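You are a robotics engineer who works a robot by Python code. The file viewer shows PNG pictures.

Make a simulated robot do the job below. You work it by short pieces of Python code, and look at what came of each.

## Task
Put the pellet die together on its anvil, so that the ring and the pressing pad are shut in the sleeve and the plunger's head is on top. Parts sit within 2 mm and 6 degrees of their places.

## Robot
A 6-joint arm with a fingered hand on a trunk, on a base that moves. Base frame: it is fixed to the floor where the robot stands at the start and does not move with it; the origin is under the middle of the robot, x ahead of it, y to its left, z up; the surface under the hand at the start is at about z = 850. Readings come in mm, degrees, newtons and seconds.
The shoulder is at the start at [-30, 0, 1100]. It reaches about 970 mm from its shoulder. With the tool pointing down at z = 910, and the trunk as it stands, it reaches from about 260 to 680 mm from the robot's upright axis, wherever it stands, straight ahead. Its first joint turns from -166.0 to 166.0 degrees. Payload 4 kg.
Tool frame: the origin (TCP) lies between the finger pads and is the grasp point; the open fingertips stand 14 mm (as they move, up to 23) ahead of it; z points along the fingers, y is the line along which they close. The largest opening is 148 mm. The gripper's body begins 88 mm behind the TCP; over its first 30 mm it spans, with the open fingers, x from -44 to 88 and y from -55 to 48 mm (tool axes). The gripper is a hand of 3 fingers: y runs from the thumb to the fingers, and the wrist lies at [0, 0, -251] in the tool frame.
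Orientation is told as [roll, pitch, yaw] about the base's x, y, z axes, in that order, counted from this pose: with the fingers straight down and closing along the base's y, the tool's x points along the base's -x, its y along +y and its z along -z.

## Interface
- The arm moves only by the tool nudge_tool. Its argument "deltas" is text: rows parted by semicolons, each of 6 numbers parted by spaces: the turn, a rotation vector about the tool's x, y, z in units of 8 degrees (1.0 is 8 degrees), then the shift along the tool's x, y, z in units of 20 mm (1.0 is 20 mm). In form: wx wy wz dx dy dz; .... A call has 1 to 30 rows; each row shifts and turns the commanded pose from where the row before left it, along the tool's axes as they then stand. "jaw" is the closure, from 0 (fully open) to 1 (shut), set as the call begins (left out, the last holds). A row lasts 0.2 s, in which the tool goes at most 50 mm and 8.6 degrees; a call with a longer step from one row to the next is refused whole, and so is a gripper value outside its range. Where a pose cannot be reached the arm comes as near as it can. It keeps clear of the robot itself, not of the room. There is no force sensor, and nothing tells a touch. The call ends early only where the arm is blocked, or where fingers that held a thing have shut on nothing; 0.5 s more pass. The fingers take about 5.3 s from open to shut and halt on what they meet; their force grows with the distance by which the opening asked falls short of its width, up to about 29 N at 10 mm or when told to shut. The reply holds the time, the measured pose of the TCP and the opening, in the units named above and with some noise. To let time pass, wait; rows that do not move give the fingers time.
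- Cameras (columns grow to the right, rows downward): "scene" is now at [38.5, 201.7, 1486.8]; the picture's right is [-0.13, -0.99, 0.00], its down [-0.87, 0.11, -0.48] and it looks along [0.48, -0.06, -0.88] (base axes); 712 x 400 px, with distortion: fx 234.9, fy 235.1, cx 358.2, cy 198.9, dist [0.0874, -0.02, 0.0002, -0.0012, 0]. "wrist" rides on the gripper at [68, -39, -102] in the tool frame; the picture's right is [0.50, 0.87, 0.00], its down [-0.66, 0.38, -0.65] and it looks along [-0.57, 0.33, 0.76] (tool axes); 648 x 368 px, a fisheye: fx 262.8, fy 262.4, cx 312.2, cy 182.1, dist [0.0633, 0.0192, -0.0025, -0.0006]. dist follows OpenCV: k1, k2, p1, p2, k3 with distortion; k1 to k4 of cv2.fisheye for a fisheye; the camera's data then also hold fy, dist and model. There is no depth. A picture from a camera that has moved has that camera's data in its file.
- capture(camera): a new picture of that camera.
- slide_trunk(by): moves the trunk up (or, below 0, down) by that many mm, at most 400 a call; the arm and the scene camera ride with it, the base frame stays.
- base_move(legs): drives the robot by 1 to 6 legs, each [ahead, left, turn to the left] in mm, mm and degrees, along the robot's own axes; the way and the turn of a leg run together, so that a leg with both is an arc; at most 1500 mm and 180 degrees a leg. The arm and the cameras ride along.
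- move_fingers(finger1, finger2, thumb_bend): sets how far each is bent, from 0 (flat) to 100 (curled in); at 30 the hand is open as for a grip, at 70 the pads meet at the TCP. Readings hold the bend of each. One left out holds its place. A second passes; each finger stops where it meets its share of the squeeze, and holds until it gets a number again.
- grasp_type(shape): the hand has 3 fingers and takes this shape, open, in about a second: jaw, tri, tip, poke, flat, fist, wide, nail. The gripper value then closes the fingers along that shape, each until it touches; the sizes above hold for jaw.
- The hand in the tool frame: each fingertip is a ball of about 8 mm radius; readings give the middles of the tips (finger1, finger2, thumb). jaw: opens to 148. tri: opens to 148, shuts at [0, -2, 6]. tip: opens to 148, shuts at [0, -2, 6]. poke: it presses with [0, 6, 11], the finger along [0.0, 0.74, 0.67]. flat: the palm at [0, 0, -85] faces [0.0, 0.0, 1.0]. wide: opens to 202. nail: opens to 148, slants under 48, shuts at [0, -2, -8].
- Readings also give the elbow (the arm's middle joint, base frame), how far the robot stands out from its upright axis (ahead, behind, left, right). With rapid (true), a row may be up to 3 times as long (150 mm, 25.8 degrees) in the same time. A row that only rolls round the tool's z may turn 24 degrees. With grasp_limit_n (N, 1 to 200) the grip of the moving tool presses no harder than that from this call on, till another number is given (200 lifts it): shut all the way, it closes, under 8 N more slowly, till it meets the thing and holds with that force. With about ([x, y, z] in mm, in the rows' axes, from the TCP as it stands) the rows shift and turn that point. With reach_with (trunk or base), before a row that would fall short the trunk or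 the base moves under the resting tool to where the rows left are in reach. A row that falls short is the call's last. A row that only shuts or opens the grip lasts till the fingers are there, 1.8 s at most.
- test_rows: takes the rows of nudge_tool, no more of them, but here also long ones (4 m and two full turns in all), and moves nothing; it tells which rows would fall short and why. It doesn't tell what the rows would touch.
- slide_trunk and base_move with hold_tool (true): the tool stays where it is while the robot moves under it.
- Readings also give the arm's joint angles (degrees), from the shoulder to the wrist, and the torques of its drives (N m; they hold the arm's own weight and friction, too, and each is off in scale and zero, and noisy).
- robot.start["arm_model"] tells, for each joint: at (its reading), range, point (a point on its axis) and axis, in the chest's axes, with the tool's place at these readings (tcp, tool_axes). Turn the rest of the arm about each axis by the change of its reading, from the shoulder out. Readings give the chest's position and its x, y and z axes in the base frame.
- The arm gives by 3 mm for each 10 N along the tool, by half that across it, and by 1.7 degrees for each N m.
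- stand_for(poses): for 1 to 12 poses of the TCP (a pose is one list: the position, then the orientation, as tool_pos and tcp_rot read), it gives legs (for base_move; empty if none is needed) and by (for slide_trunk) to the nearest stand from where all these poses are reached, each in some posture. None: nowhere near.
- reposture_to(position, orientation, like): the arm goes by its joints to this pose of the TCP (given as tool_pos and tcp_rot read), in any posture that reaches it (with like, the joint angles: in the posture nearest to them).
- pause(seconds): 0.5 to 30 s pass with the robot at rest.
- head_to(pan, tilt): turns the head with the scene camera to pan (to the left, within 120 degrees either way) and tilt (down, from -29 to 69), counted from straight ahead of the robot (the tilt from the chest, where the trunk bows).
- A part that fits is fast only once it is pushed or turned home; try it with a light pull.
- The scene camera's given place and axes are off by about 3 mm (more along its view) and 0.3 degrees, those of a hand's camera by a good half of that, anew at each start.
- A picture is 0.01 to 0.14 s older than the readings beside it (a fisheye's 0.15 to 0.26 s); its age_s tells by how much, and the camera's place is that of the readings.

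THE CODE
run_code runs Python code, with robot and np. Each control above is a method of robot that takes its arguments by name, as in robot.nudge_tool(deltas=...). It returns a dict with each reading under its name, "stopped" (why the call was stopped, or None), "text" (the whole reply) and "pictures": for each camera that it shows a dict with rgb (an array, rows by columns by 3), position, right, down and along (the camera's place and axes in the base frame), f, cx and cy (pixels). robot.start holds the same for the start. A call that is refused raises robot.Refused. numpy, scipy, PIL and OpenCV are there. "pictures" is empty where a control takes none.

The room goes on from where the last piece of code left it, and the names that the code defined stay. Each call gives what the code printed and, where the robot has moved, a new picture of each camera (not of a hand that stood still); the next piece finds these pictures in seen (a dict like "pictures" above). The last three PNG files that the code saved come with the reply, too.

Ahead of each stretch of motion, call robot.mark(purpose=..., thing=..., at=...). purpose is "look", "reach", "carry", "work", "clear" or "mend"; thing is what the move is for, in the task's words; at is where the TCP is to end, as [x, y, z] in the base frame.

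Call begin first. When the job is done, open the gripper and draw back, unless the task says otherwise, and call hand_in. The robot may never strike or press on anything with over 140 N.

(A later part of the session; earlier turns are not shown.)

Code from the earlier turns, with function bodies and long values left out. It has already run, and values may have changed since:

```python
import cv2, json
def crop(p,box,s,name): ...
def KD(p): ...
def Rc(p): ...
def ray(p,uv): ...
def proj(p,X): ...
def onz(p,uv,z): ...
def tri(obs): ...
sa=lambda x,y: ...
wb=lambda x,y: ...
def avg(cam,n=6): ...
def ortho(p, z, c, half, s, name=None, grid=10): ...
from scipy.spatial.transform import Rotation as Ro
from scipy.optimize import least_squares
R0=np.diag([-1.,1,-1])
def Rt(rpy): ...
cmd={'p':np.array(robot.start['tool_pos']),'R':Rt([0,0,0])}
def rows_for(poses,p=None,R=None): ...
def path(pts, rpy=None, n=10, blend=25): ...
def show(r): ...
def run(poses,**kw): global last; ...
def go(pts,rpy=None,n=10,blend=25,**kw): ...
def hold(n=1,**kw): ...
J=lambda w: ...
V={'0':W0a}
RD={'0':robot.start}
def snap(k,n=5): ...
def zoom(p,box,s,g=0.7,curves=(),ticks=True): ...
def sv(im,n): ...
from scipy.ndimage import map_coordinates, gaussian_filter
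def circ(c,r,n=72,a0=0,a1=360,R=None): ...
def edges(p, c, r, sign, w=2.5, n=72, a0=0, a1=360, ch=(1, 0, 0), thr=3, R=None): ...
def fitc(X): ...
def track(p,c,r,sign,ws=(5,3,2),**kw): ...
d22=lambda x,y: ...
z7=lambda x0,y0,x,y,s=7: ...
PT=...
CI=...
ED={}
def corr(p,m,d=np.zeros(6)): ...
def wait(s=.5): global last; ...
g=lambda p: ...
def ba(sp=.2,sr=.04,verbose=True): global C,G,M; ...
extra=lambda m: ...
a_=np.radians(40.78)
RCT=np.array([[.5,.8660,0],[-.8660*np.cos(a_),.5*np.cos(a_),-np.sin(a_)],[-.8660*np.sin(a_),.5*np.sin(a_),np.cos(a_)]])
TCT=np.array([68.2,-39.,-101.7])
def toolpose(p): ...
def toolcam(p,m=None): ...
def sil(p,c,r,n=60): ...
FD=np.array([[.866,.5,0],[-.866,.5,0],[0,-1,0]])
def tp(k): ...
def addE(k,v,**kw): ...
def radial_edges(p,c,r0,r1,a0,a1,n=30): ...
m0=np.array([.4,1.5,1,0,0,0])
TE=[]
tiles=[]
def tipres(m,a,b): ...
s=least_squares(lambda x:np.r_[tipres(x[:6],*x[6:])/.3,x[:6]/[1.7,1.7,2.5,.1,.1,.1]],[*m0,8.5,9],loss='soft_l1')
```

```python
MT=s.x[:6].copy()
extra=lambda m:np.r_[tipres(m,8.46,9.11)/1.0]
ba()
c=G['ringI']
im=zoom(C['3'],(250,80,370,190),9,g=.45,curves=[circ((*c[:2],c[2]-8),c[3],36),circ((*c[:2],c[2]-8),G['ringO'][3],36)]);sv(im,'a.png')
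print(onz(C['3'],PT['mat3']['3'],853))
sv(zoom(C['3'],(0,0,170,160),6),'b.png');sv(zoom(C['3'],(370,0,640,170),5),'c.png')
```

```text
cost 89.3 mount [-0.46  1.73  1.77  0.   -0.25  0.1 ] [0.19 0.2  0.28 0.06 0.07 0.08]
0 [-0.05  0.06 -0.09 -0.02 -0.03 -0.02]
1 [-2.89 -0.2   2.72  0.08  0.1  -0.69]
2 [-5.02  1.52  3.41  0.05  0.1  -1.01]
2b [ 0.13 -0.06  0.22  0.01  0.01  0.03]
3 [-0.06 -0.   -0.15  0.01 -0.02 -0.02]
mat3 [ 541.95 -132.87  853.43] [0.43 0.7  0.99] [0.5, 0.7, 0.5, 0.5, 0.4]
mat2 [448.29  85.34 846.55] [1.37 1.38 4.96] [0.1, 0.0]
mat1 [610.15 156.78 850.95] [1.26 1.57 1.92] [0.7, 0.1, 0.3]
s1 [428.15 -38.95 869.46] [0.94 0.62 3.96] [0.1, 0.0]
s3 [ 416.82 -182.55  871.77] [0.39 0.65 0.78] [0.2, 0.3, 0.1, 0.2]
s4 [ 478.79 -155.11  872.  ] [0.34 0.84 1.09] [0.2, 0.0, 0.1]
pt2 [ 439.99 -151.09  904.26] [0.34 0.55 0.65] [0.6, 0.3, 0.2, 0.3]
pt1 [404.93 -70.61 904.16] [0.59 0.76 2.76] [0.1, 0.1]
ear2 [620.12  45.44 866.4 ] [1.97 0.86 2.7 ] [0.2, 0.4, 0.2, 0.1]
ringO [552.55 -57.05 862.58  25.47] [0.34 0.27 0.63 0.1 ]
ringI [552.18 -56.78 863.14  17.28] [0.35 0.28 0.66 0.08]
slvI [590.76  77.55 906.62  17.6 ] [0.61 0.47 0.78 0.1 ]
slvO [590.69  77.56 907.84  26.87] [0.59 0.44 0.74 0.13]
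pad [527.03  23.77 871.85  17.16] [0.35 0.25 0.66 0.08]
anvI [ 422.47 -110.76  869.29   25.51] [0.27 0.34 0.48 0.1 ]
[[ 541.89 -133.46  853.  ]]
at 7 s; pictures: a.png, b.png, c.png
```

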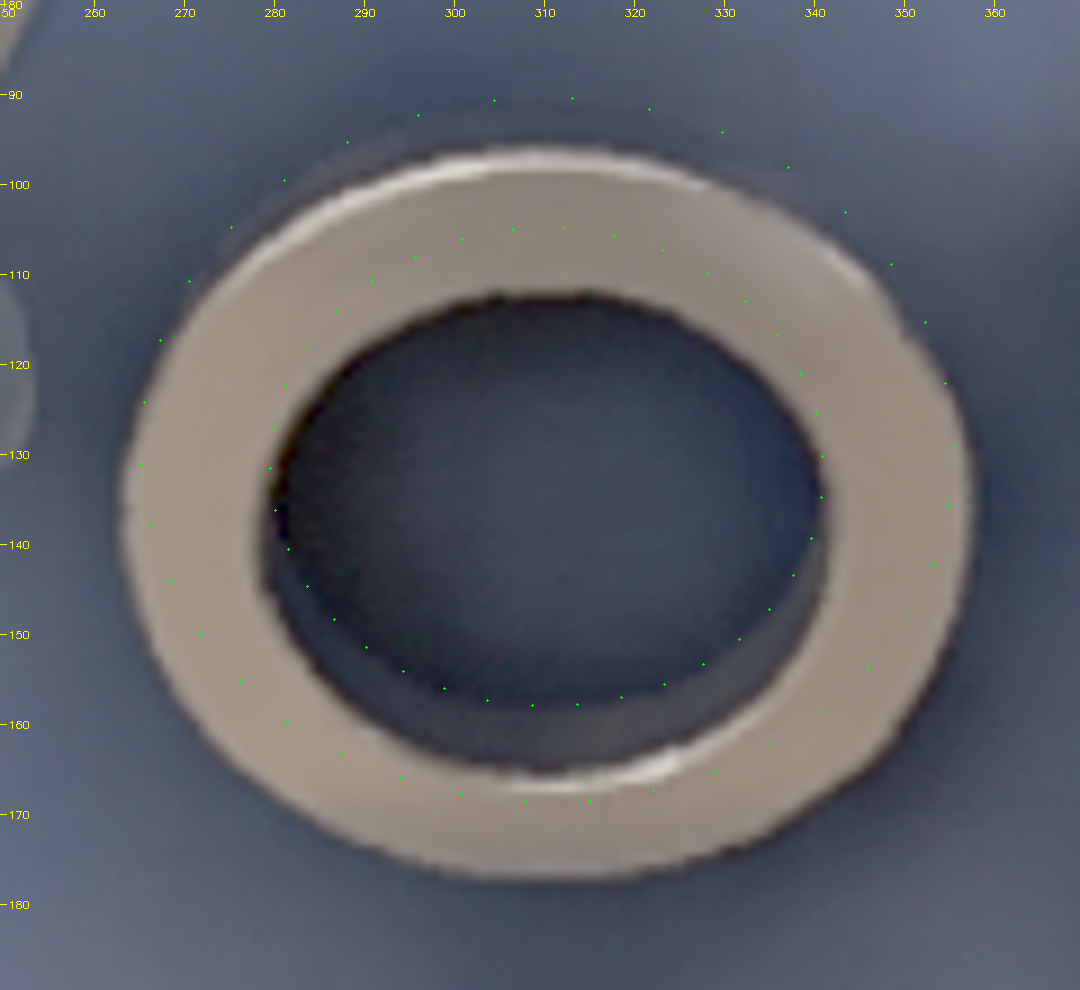

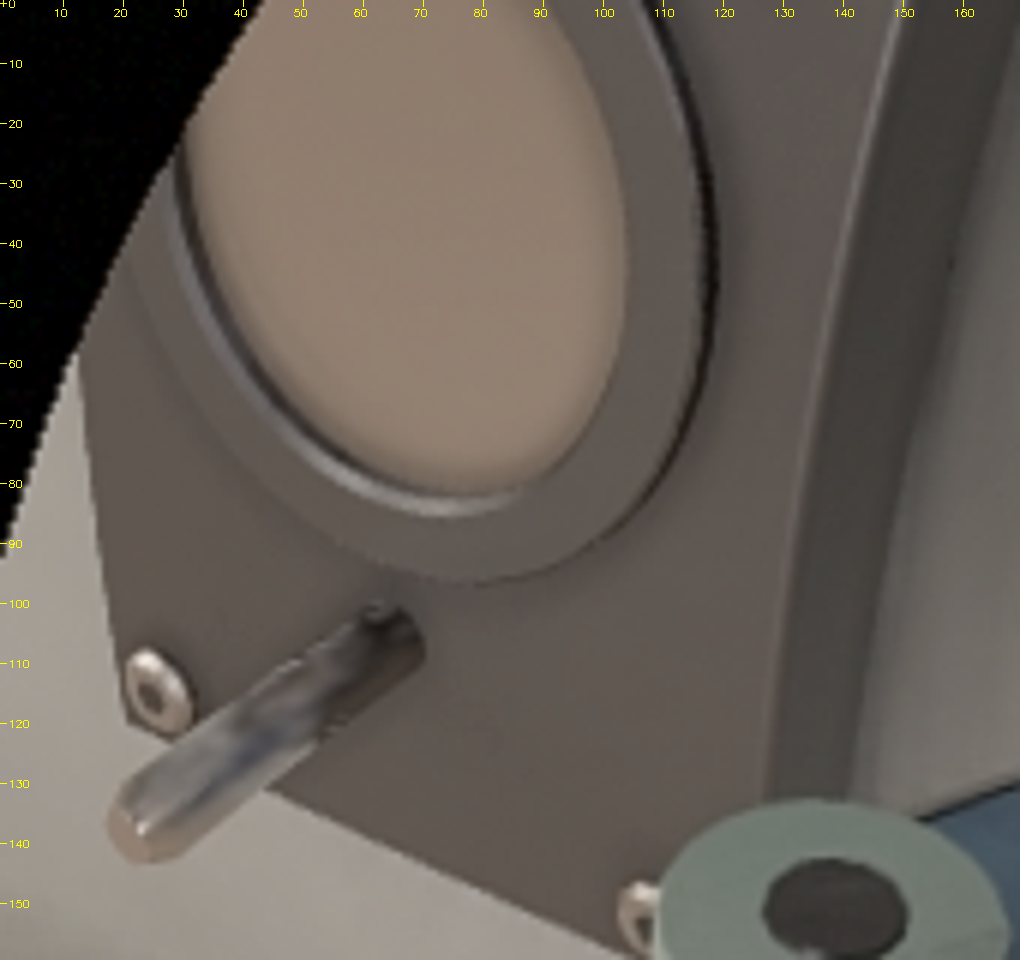

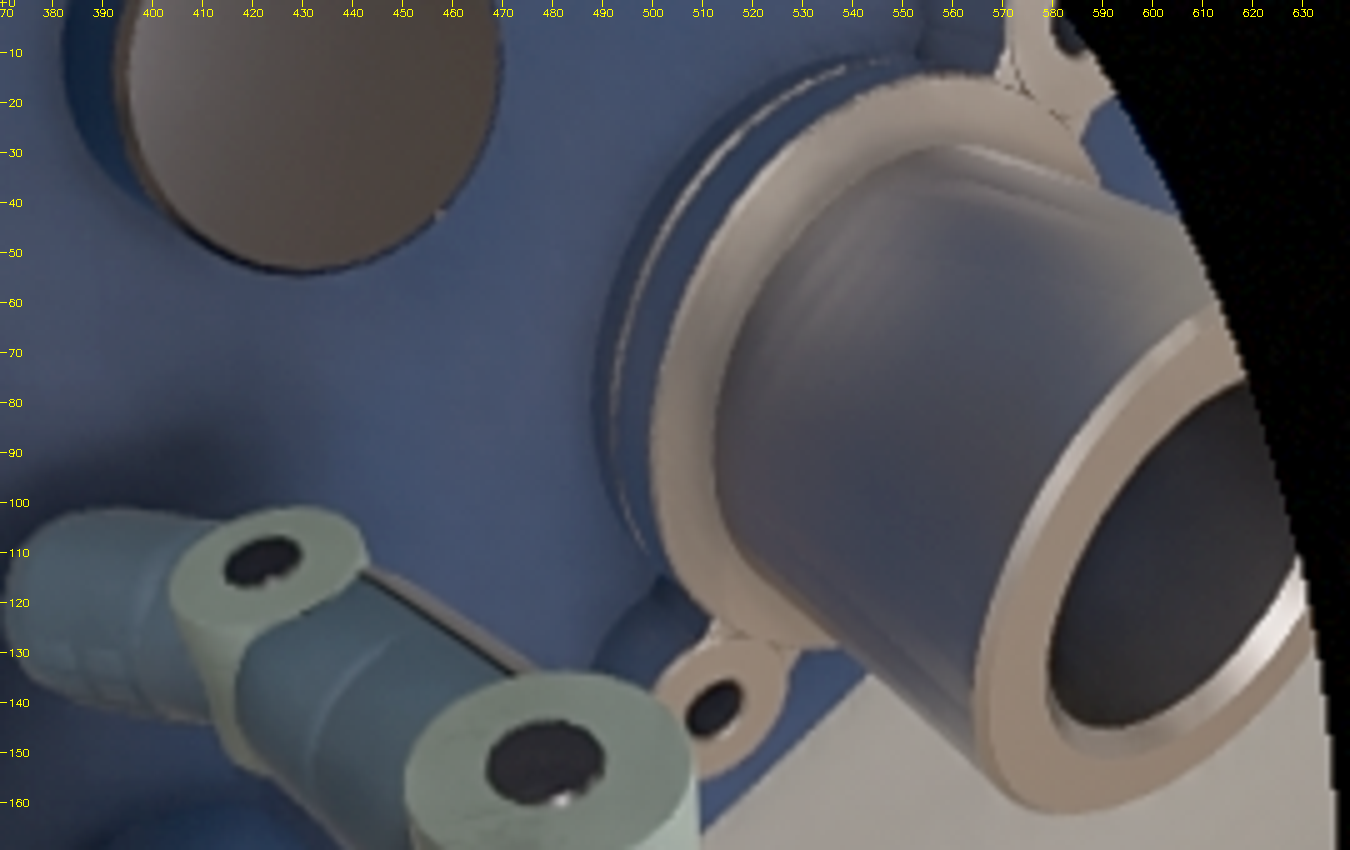

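```python
robot.mark(purpose='reach',thing='ring',at=[553,-57,868])
go([(553.9,-57.8,869.0)],n=4,jaw=J(60))
hold(1,jaw=1,grasp_limit_n=8); wait(); snap('4'); tp('4')
q=corr(V['4'],M)
for k in('ringO','ringI'): print(track(q,CI[k]['c'],CI[k]['r'],CI[k]['sign'])[:2])
sv(zoom(q,(200,80,430,240),5.5,curves=[circ(G['ringO'][:3],G['ringO'][3])]),'a.png')
```

```text
t 8.1 stopped None pos [554.9, -56.9, 868.6] rot [0.0, -0.1, -66.8] cmd [553.9 -57.8 869. ] w 58.2 tips [[30.9, 18.4, 6.2], [-30.5, 18.2, 5.6], [0.1, -37.1, 6.0]] 
 tq [0.56, -20.17, -0.07, -4.21, 0.2, -0.04, 0.02] q [5.6, 39.4, 0.0, 83.5, 1.1, 48.4, -29.6] chest [-60.4, 0.3, 1104.7]
t 10.0 stopped None pos [555.1, -56.4, 871.0] rot [0.0, 0.2, -66.7] cmd [553.9 -57.8 869. ] w 47.5 tips [[27.1, 15.3, 5.6], [-28.0, 15.5, 5.2], [-0.2, -30.6, 5.4]] 
 tq [1.41, -19.36, -0.1, -3.97, -0.7, 0.25, 0.15] q [5.7, 39.4, 0.0, 83.5, 1.5, 48.4, -29.9] chest [-60.3, 0.5, 1104.6]
t 10.5 stopped None pos [555.1, -56.4, 871.0] rot [0.0, 0.2, -66.7] cmd [553.9 -57.8 869. ] w 47.5 tips [[26.5, 14.4, 6.0], [-28.0, 15.5, 5.2], [-0.2, -30.6, 5.4]] 
 tq [1.77, -19.42, -0.22, -4.03, -0.62, 0.25, 0.12] q [5.7, 39.4, 0.0, 83.5, 1.4, 48.4, -29.8] chest [-60.3, 0.5, 1104.6]
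tool by camera [554.22 -56.15 870.27] [  0.18   0.13 -66.67]
(array([555.54, -56.75, 862.58]), np.float64(25.703339143125877))
(array([555.07, -56.45, 863.14]), np.float64(17.380504635817896))
at 11 s; pictures: scene, wrist, a.png
```

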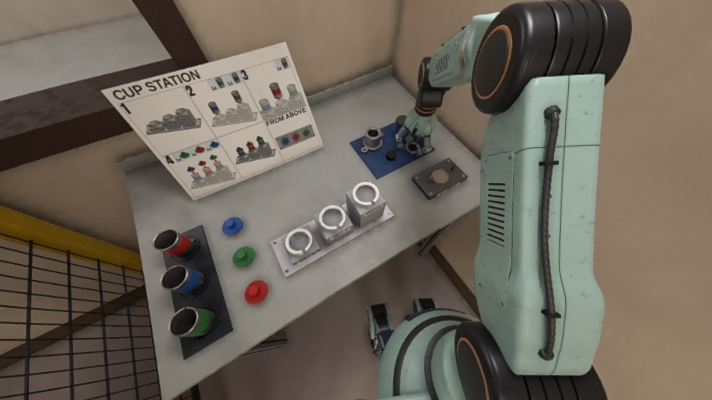

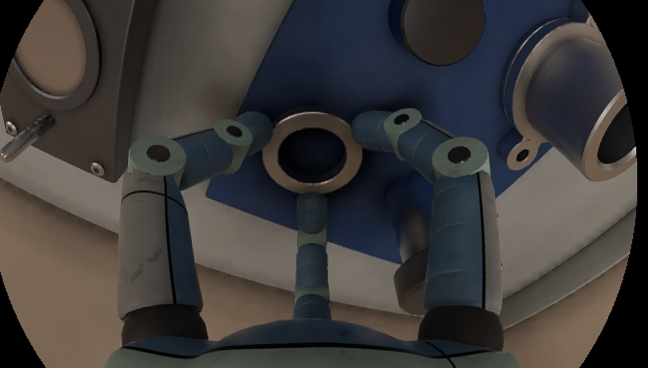

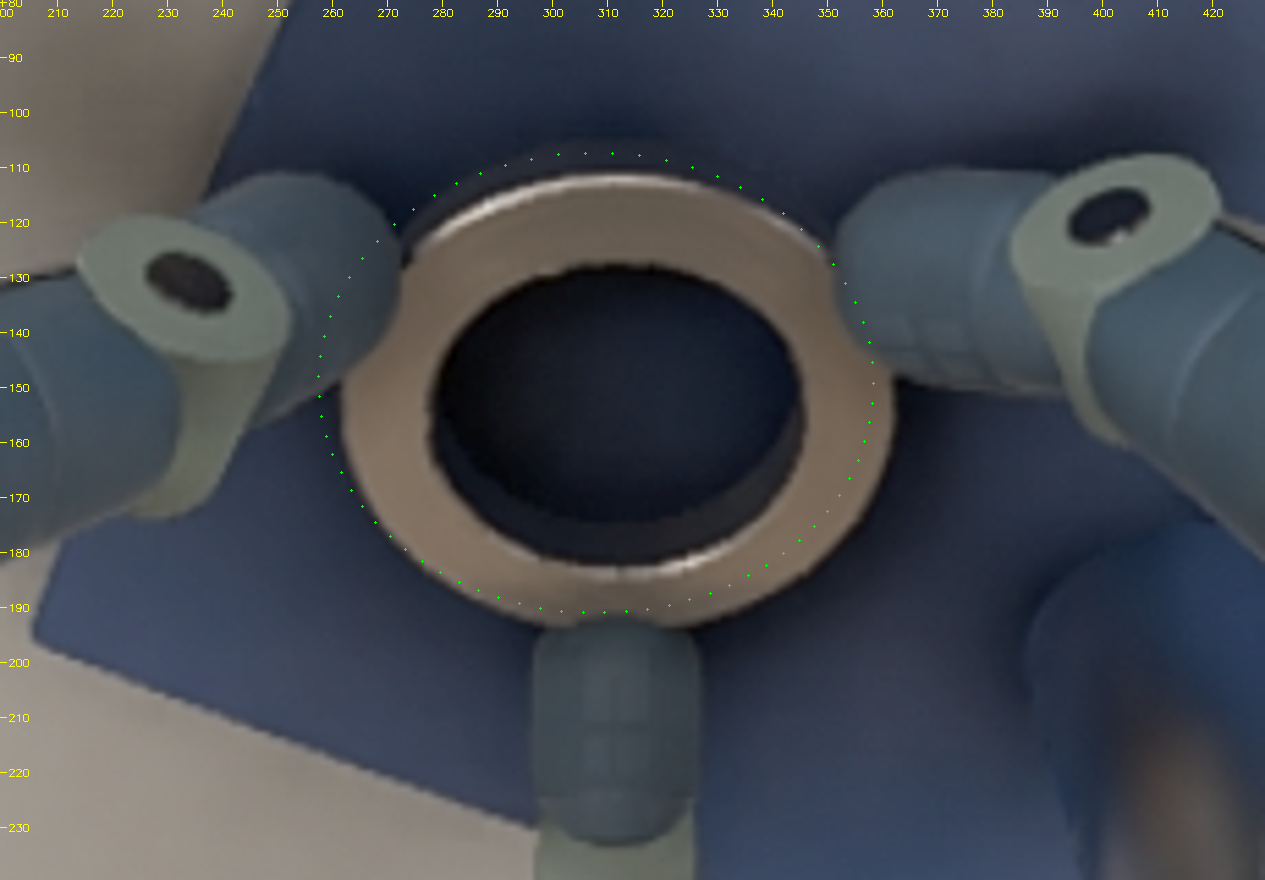

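```python
robot.mark(purpose='carry',thing='ring',at=[422.5,-111,886])
go([(553.9,-57.8,893)],n=5); snap('5'); tp('5')
def intool(k,c,r,sign,**kw):
    q=toolcam(V[k]); c,r,E,e=track(q,c,r,sign,**kw); print(k,'in tool',c,round(r,2),len(E),round(e,2)); return c,r,E
for k in '45': intool(k,(0,0,7.5),17.3,-1)
sv(zoom(V['5'],(200,80,430,240),5.5),'a.png')
```

```text
t 12.0 stopped None pos [553.6, -56.5, 893.0] rot [-0.2, 0.0, -66.7] cmd [553.9 -57.8 893. ] w 40.9 tips [[21.1, 11.9, 4.9], [-24.3, 13.4, 4.9], [0.6, -27.1, 5.5]] 
 tq [0.62, -22.5, -0.13, -6.04, 0.09, 0.16, 0.06] q [5.7, 37.2, 0.0, 83.1, 1.1, 51.0, -29.6] chest [-60.1, 0.3, 1104.6]
tool by camera [553.57 -56.5  893.8 ] [ -0.15  -0.08 -66.75]
4 in tool [-0.87  0.77  7.5 ] 17.44 72 0.1
5 in tool [ 2.15 -4.68  7.5 ] 16.45 65 0.06
at 12 s; pictures: scene, wrist, a.png
```

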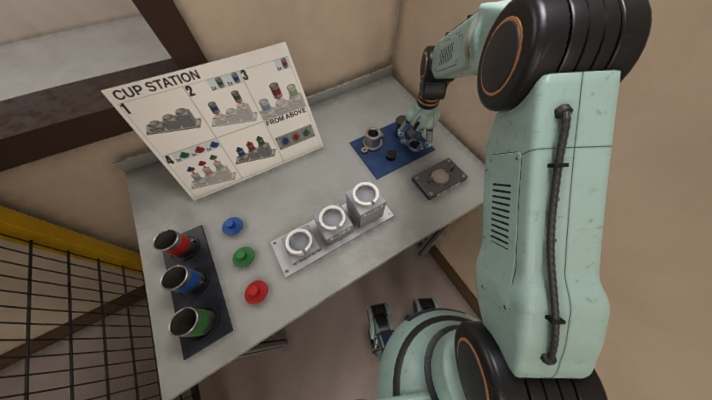

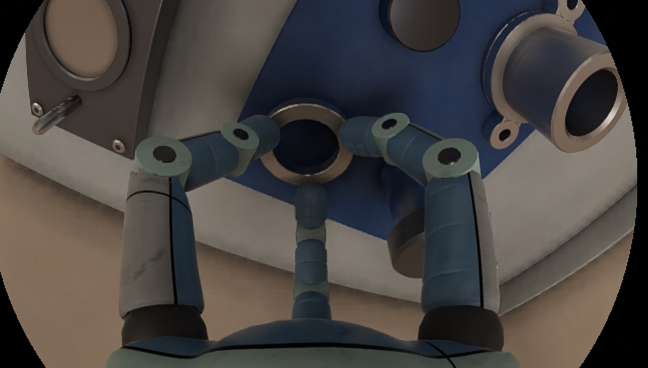

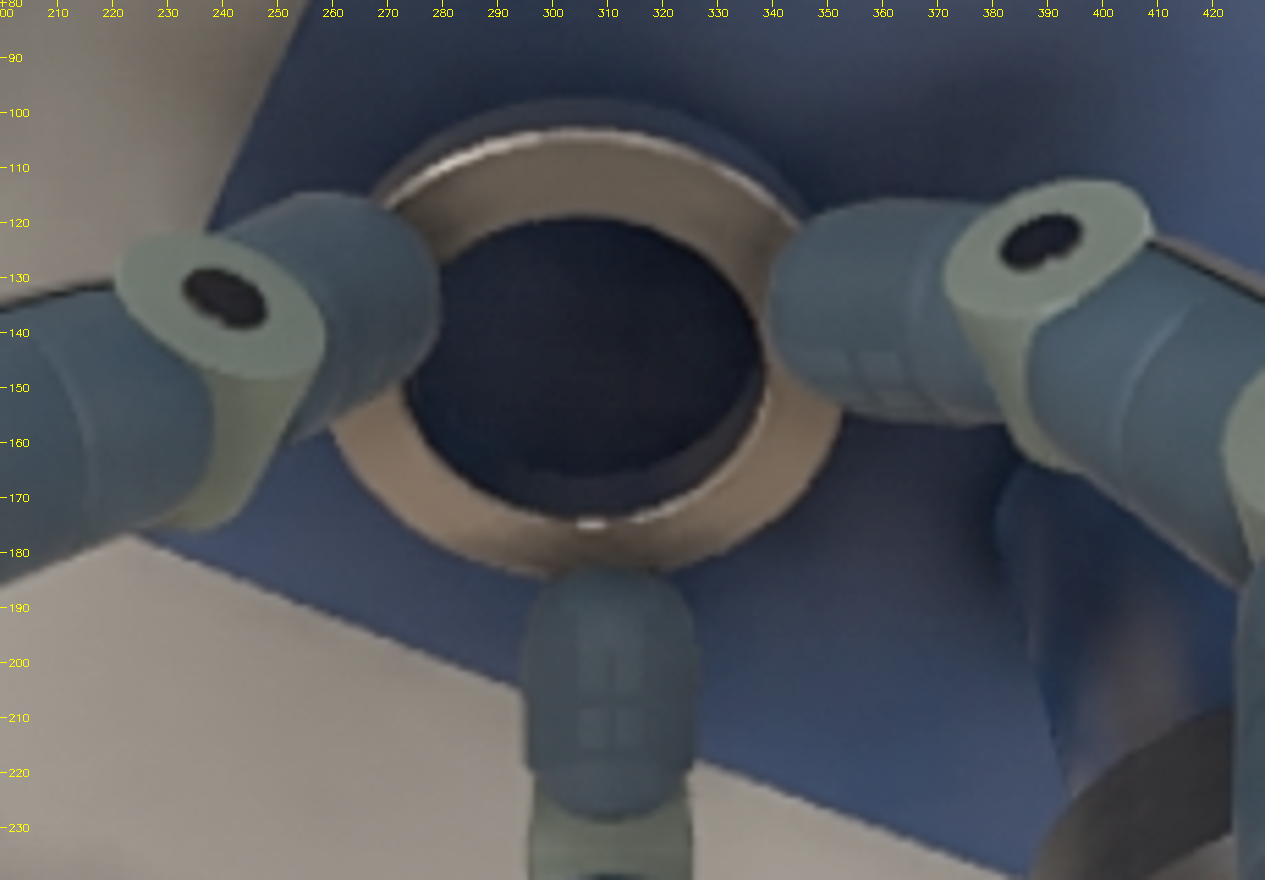

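```python
snap('5b');tp('5b');print(V['5b']['age_s'],V['5']['age_s']);intool('5b',(2,-4,7.5),16.5,-1);print(last['text'])
sv(zoom(V['5b'],(200,60,430,240),5.5),'a.png');sv(zoom(avg('scene'),(365,100,465,180),10),'b.png')
```

```text
tool by camera [553.57 -56.5  893.8 ] [ -0.15  -0.08 -66.75]
0.238 0.238
5b in tool [ 2.15 -4.68  7.5 ] 16.46 65 0.06
time: 12.0
tool_pos: [553.6, -56.5, 893.0]
tcp_rot: [-0.2, 0.0, -66.7]
width: 40.9
shape: jaw
bend: [62.0, 60.0, 59.0]
fingertips: [[21.1, 11.9, 4.9], [-24.3, 13.4, 4.9], [0.6, -27.1, 5.5]]
joint angles: [5.7, 37.2, 0.0, 83.1, 1.1, 51.0, -29.6]
joint torques: [0.62, -22.5, -0.13, -6.04, 0.09, 0.16, 0.06]
elbow: [263.3, -23.2, 1332.3]
joints allow a turn about the tool's z of: [200.0, -140.0]
trunk travel left (down, up): [-252.0, 65.0]
robot x, y, heading: [1.1, -0.4, 0.1]
stands out: [614.0, 292.0, 342.0, 260.0]
chest position: [-60.1, 0.3, 1104.6]
chest axes: [[0.9882, 0.0, -0.153], [0.0, 1.0, 0.0], [0.153, 0.0, 0.9882]]
head pan, tilt: [-7.3, 61.1]
at 12 s; pictures: a.png, b.png
```

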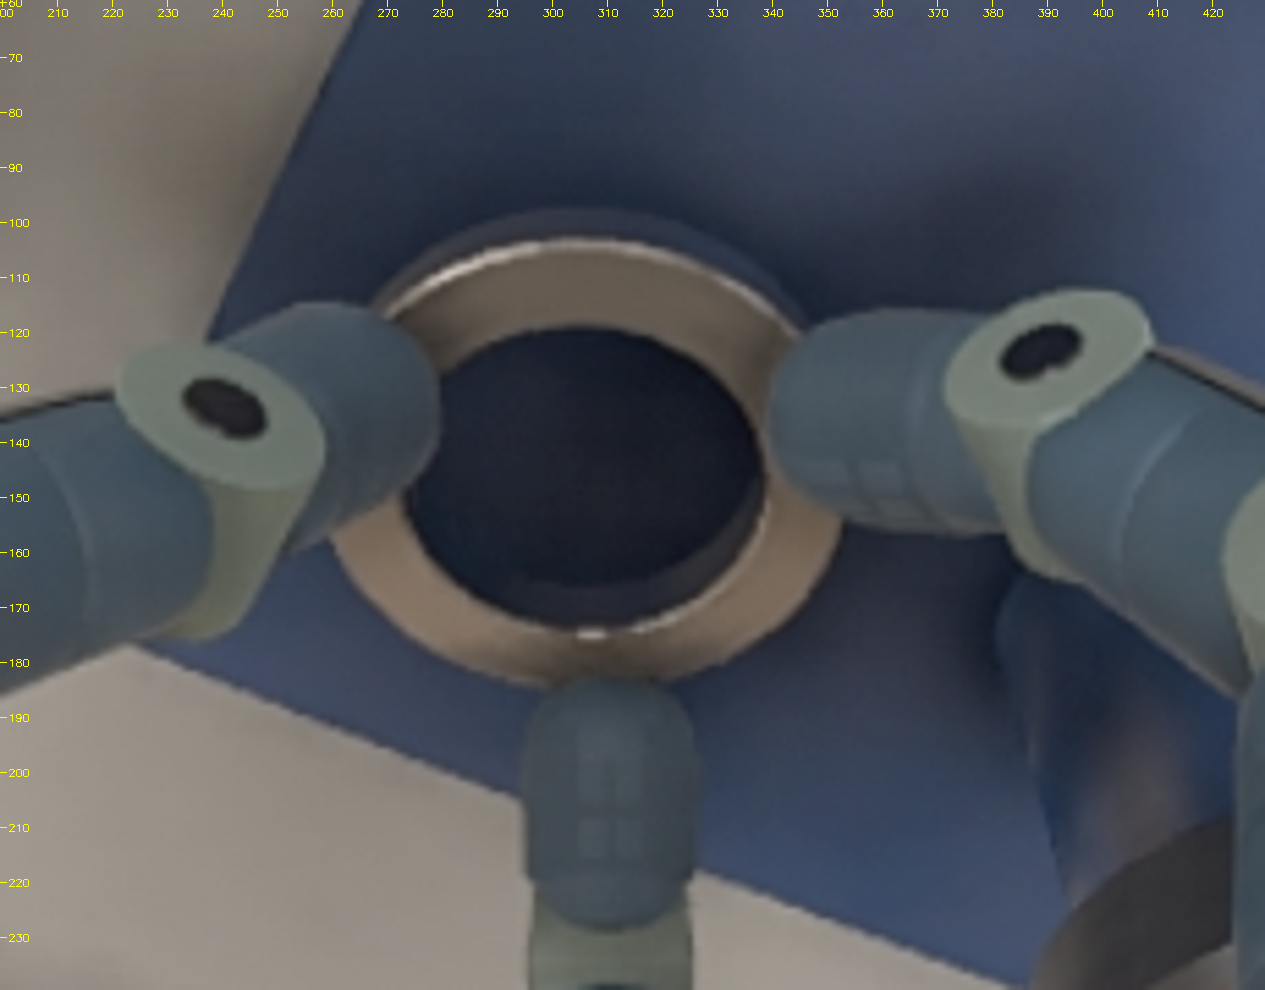

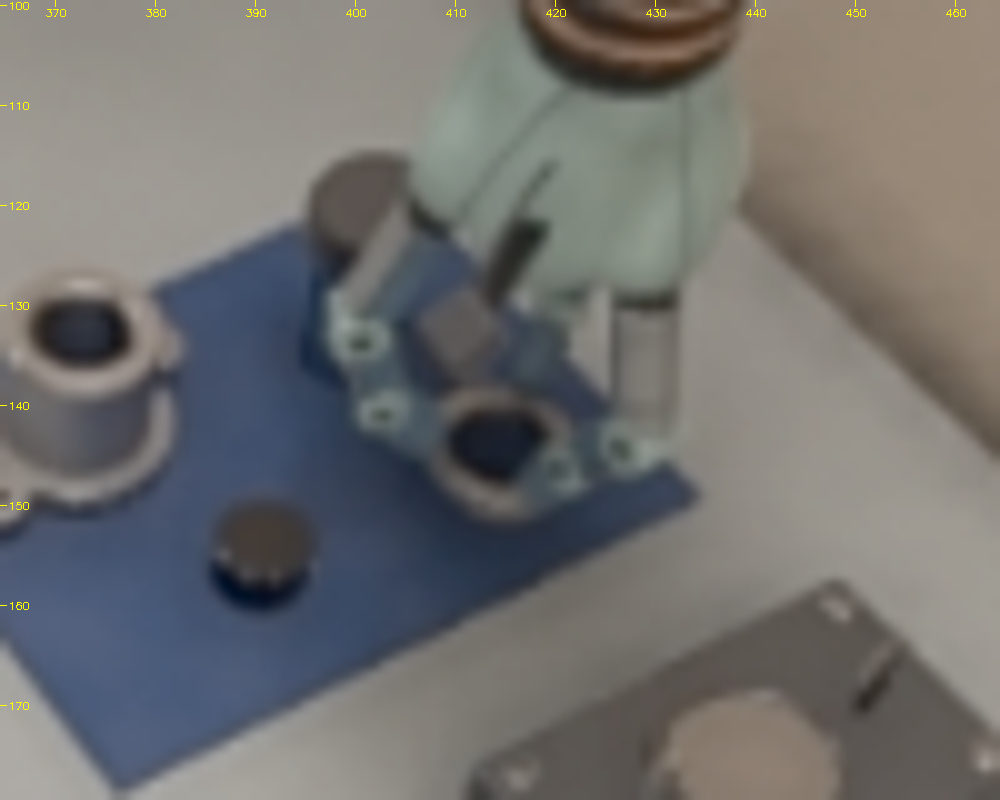

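```python
def pose_in_tool(k,c0,specs,it=3):
    # specs: (radius, dz, sign, a0, a1); returns centre and tilt in the tool frame
    q=toolcam(V[k]); x=np.r_[c0,0,0.]
    for w in (4,2.5,2)[:it]:
        R=Ro.from_rotvec([x[3],x[4],0],degrees=True).as_matrix()
        Es=[edges(q,x[:3]+R[:,2]*dz,r,sg,w,72,a0,a1,R=R,thr=1.5) for r,dz,sg,a0,a1 in specs]
        def f(x):
            n=Ro.from_rotvec([x[3],x[4],0],degrees=True).as_matrix()[:,2];o=[]
            for E,(r,dz,*_) in zip(Es,specs):
                c=x[:3]+n*dz;D=ray(q,E);X=q['position']+D*(((c-q['position'])@n)/(D@n))[:,None];o.append(np.linalg.norm(X-c,axis=1)-r)
            return np.concatenate(o)
        s=least_squares(f,x,loss='cauchy',f_scale=.15);x=s.x
    print(k,'pose',x,'res',np.median(abs(s.fun)).round(2)); return x
sp=[(17.3,0,-1,0,360),(25.5,.5,1,0,360)]
x4=pose_in_tool('4',(-.5,.5,7),sp);x5=pose_in_tool('5b',(-1.5,-2.7,13),sp)
q=toolcam(V['5b']);R=Ro.from_rotvec([x5[3],x5[4],0],degrees=True).as_matrix()
sv(zoom(q,(200,60,430,240),5.5,curves=[sil(q,t,8) for t in last['fingertips']]+[circ(x5[:3],25.5,R=R),circ(x5[:3],17.3,R=R)]),'a.png')
for t in last['fingertips']:
    d=R.T@(np.array(t)-x5[:3]);print(np.hypot(*d[:2])-25.5,d[2])
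```

```text
4 pose [-0.5   0.51  6.56 -0.24  0.13] res 0.17
5b pose [-1.02 -3.03 12.78  0.06  0.37] res 0.11
1.2276068156164754 -7.7485456223358
2.9469444379514798 -8.042492725598828
-1.3672813823439292 -7.242033571853003
at 12 s; pictures: a.png
```

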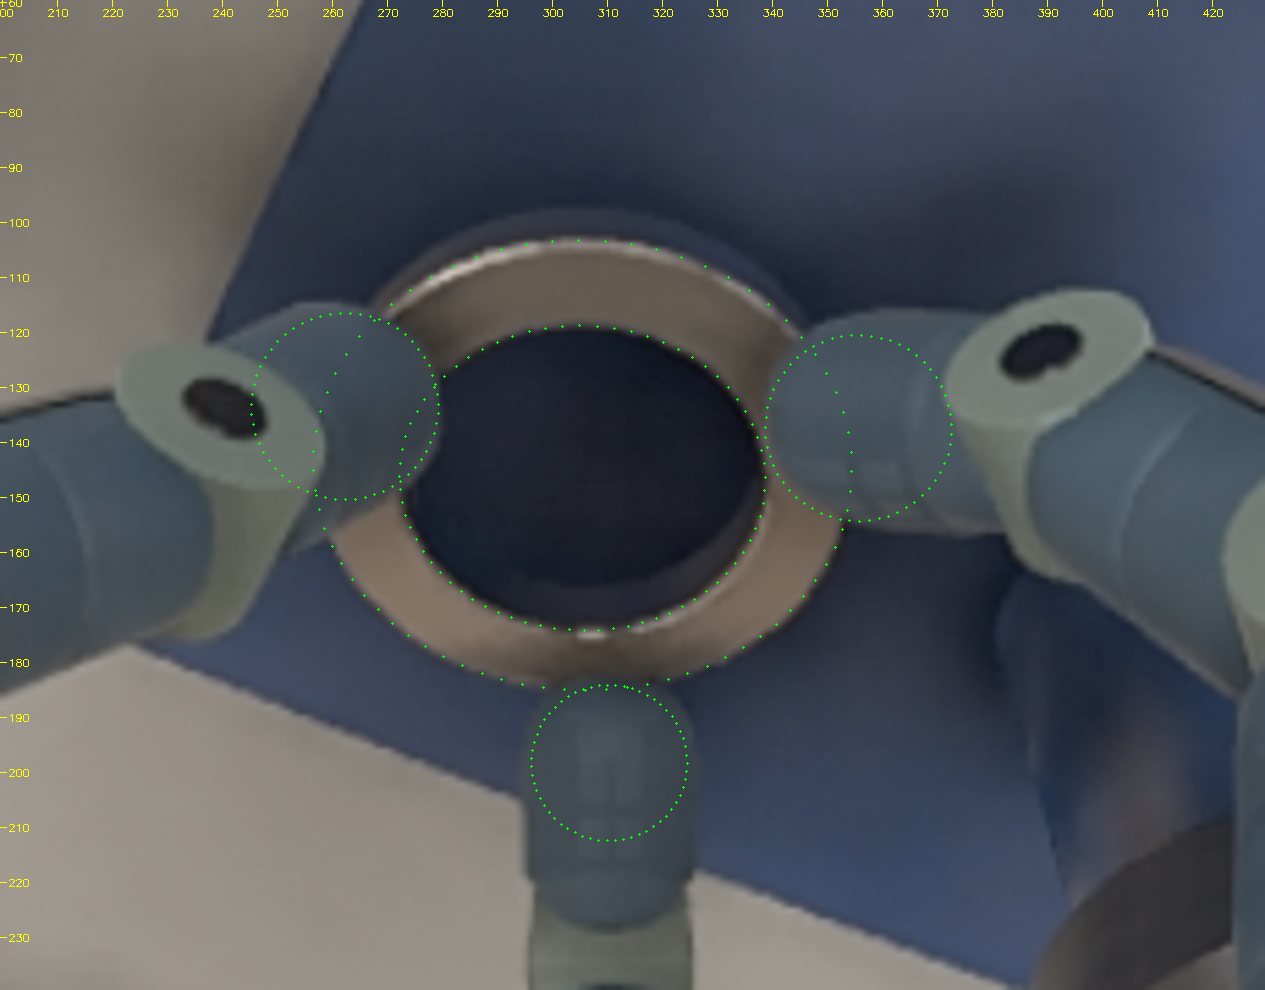

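```python
wait(1.0); snap('6'); tp('6'); x6=pose_in_tool('6',x5[:3],sp)
```

```text
t 13.0 stopped None pos [553.6, -56.6, 892.7] rot [-0.2, 0.0, -66.7] cmd [553.9 -57.8 893. ] w 40.9 tips [[21.1, 11.9, 4.9], [-24.3, 13.4, 4.9], [0.6, -27.1, 5.5]] 
 tq [0.51, -23.15, -0.12, -6.03, 0.06, 0.08, 0.1] q [5.7, 37.3, 0.0, 83.1, 1.1, 51.0, -29.6] chest [-60.0, 0.3, 1104.6]
tool by camera [553.53 -56.58 893.47] [ -0.16  -0.06 -66.75]
6 pose [-0.96 -3.08 12.68  0.18  0.36] res 0.1
at 13 s; pictures: scene, wrist
```

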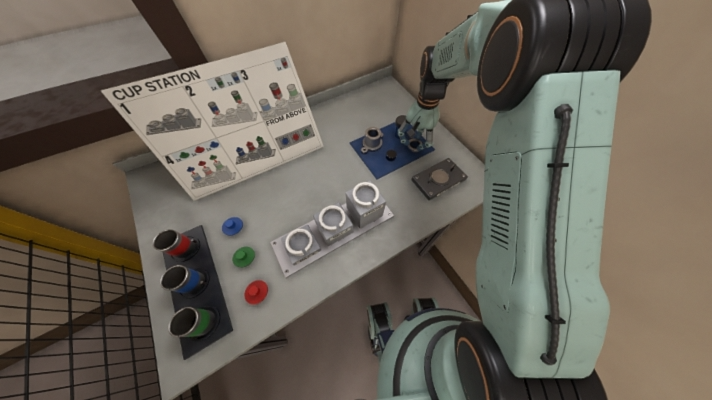

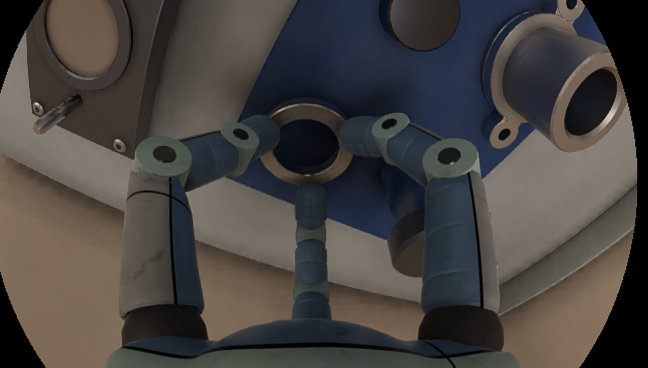

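```python
robot.mark(purpose='carry',thing='ring',at=[425,-109,890])
go([(535,-65,925),(425.6,-109.7,925)],n=13,blend=30); wait(); snap('7'); tp('7'); x7=pose_in_tool('7',x6[:3],sp)
q=corr(V['7'],M)
sv(zoom(q,(180,10,450,220),5,curves=[circ(G['anvI'][:3],25.5),circ(G['pt1'],2.5,12),circ(G['pt2'],2.5,12)]),'a.png')
```

```text
t 15.8 stopped stopped in row 13: the held thing left the tool; the commanded pose is now the measured one pos [425.2, -109.2, 924.2] rot [-0.2, 0.0, -66.7] cmd [ 425.6 -109.7  925. ] w 25.9 tips [[14.6, 8.6, 5.3], [-17.4, 10.7, 5.2], [0.1, -20.9, 3.8]] 
 tq [0.2, -16.99, -0.05, -5.38, -0.07, 0.14, 0.16] q [13.9, 20.1, 0.0, 110.2, 3.2, 41.3, -39.4] chest [-60.1, 0.3, 1104.6]
t 16.5 stopped None pos [425.3, -109.1, 924.1] rot [-0.2, 0.0, -66.7] cmd [ 425.6 -109.7  925. ] w 5.3 tips [[7.3, 4.2, 6.0], [-10.8, 6.4, 5.9], [0.2, -11.8, 6.1]] 
 tq [0.55, -17.27, -0.12, -5.19, 0.04, 0.09, 0.13] q [13.9, 20.1, 0.0, 110.1, 3.1, 41.4, -39.3] chest [-60.1, 0.3, 1104.6]
tool by camera [ 423.87 -108.13  924.01] [ -0.16   0.07 -66.71]
7 pose [ 1.21 -3.73  9.77  8.01  4.68] res 0.16
at 17 s; pictures: scene, wrist, a.png
```

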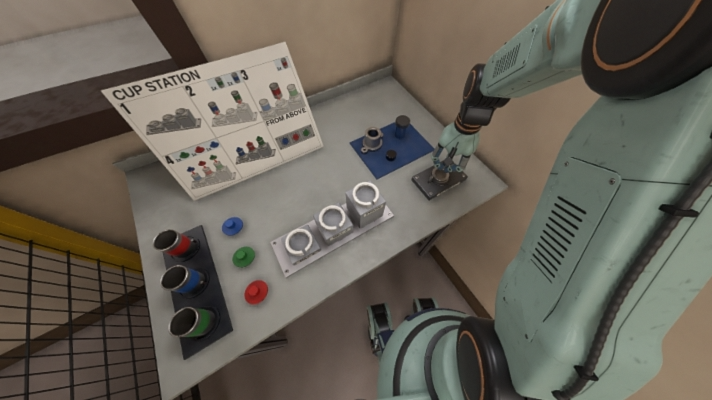

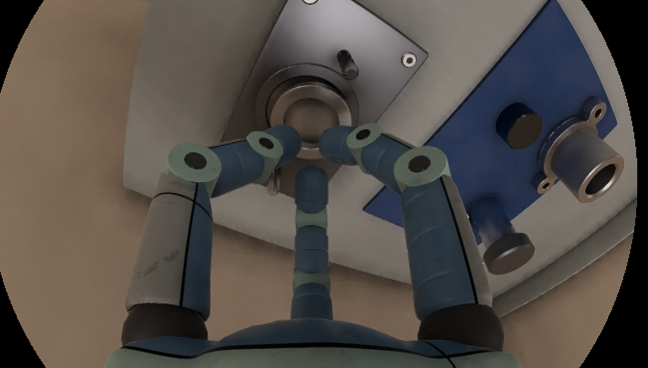

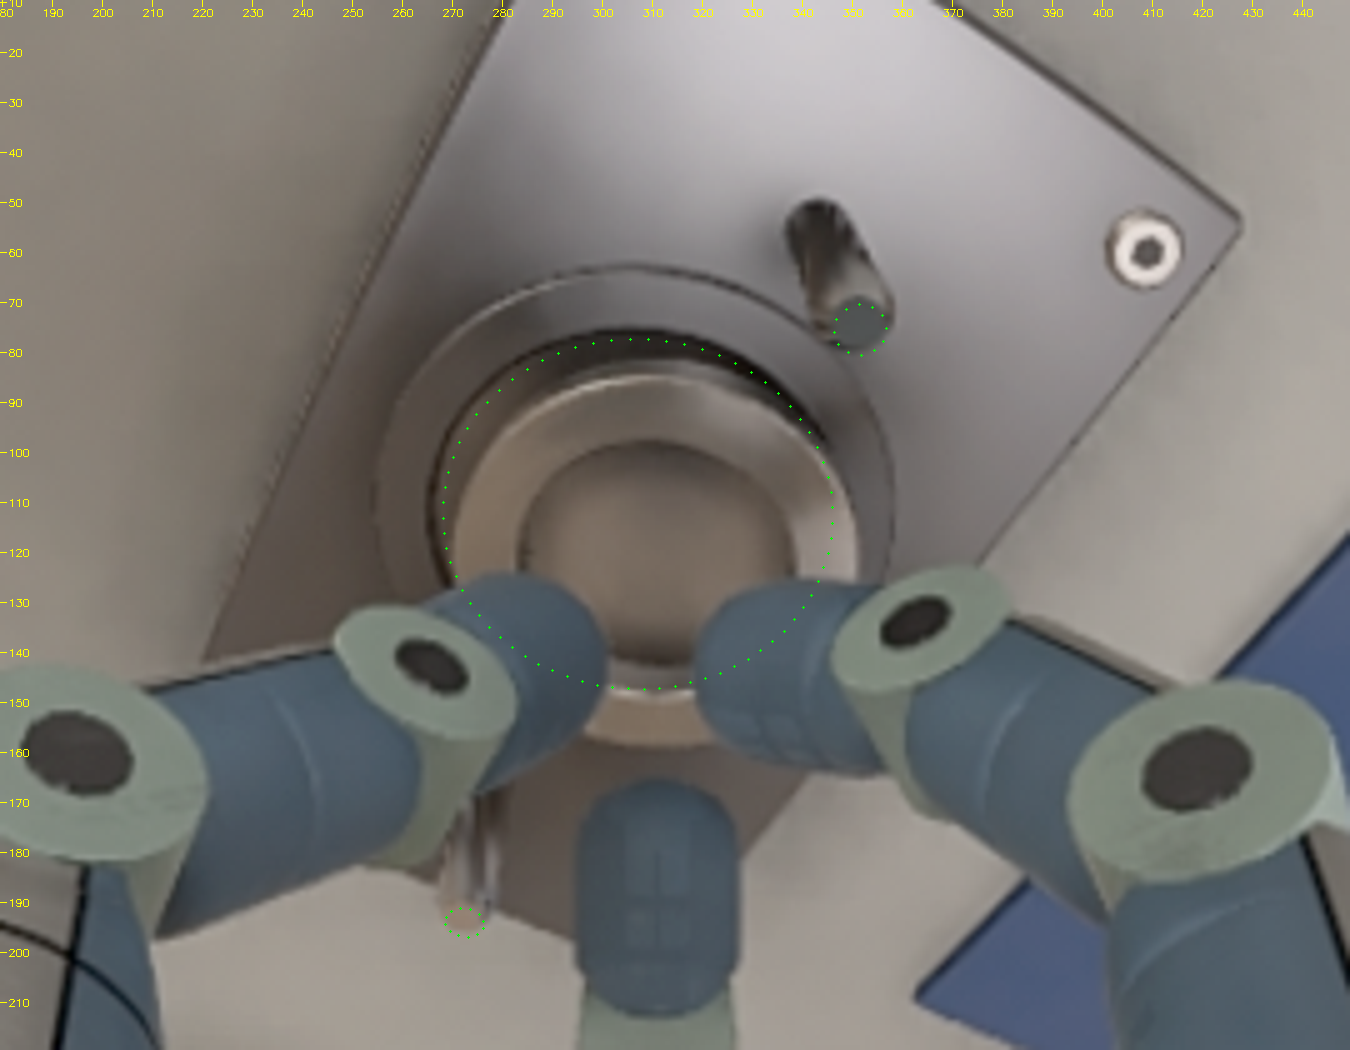

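```python
cmd['p']=np.array([425.2,-109.1,924.2]);cmd['R']=Rt([-.2,0,-66.7])
def pose_fit(q,c0,specs,ws=(4,2.5,2),mask=None,tilt=10.,zs=50.,ch=(1,0,0),ret=False):
    x=np.r_[c0,0,0.]
    for w in ws:
        R=Ro.from_rotvec([x[3],x[4],0],degrees=True).as_matrix()
        Es=[edges(q,x[:3]+R[:,2]*dz,r,sg,w,120,a0,a1,R=R,thr=1.5,ch=ch) for r,dz,sg,a0,a1 in specs]
        if mask is not None: Es=[E[~mask[E[:,1].round().astype(int),E[:,0].round().astype(int)]] for E in Es]
        def f(x):
            n=Ro.from_rotvec([x[3],x[4],0],degrees=True).as_matrix()[:,2];o=[]
            for E,(r,dz,*_) in zip(Es,specs):
                if not len(E): continue
                c=x[:3]+n*dz;D=ray(q,E);X=q['position']+D*(((c-q['position'])@n)/(D@n))[:,None];e=np.linalg.norm(X-c,axis=1)-r;o.append(np.sign(e)*np.sqrt(np.log1p((e/.2)**2))*.5)
            return np.r_[np.concatenate(o),x[3:]/tilt,(x[2]-c0[2])/zs]
        s=least_squares(f,x);x=s.x
    print('pose',x,'n',[len(E) for E in Es],'res',(np.median(abs(s.fun))*.4).round(2)); return (x,Es) if ret else x
def fmask(p,d=5):
    a=p['rgb'].astype(int); return cv2.dilate(((a[...,2]-a[...,0]>10)|(a[...,1]-a[...,0]>4)).astype(np.uint8),np.ones((d,d),np.uint8))>0
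q=corr(V['7'],M)
print(onz(q,[(310.5,122)],877))
xr,Es=pose_fit(q,onz(q,[(310.5,123)],877)[0],[(17.3,0,-1,0,360),(25.5,-.5,1,0,360)],mask=fmask(q),ret=True)
PT['pt1']['7']=z7(180,10,860,325,5);PT['pt2']['7']=z7(180,10,464,922,5);PT['s1']['7']=z7(180,10,1147,253,5);PT['mat3']['7']=z7(180,10,915,997,5)
R=Ro.from_rotvec([xr[3],xr[4],0],degrees=True).as_matrix()
sv(zoom(q,(240,45,380,170),8,curves=[circ(xr[:3],25.5,R=R),circ(xr[:3],17.3,R=R),circ(xr[:3]-8*R[:,2],25.5,R=R)]),'a.png')
ortho(q,871,(422.5,-111),50,10,'b.png')
sv(zoom(q,(460,80,640,290),5),'c.png')
```

```text
[[ 424.9  -109.71  877.  ]]
pose [ 424.92 -109.93  879.49   -0.09   -5.63] n [70, 70] res 0.15
at 17 s; pictures: a.png, b.png, c.png
```

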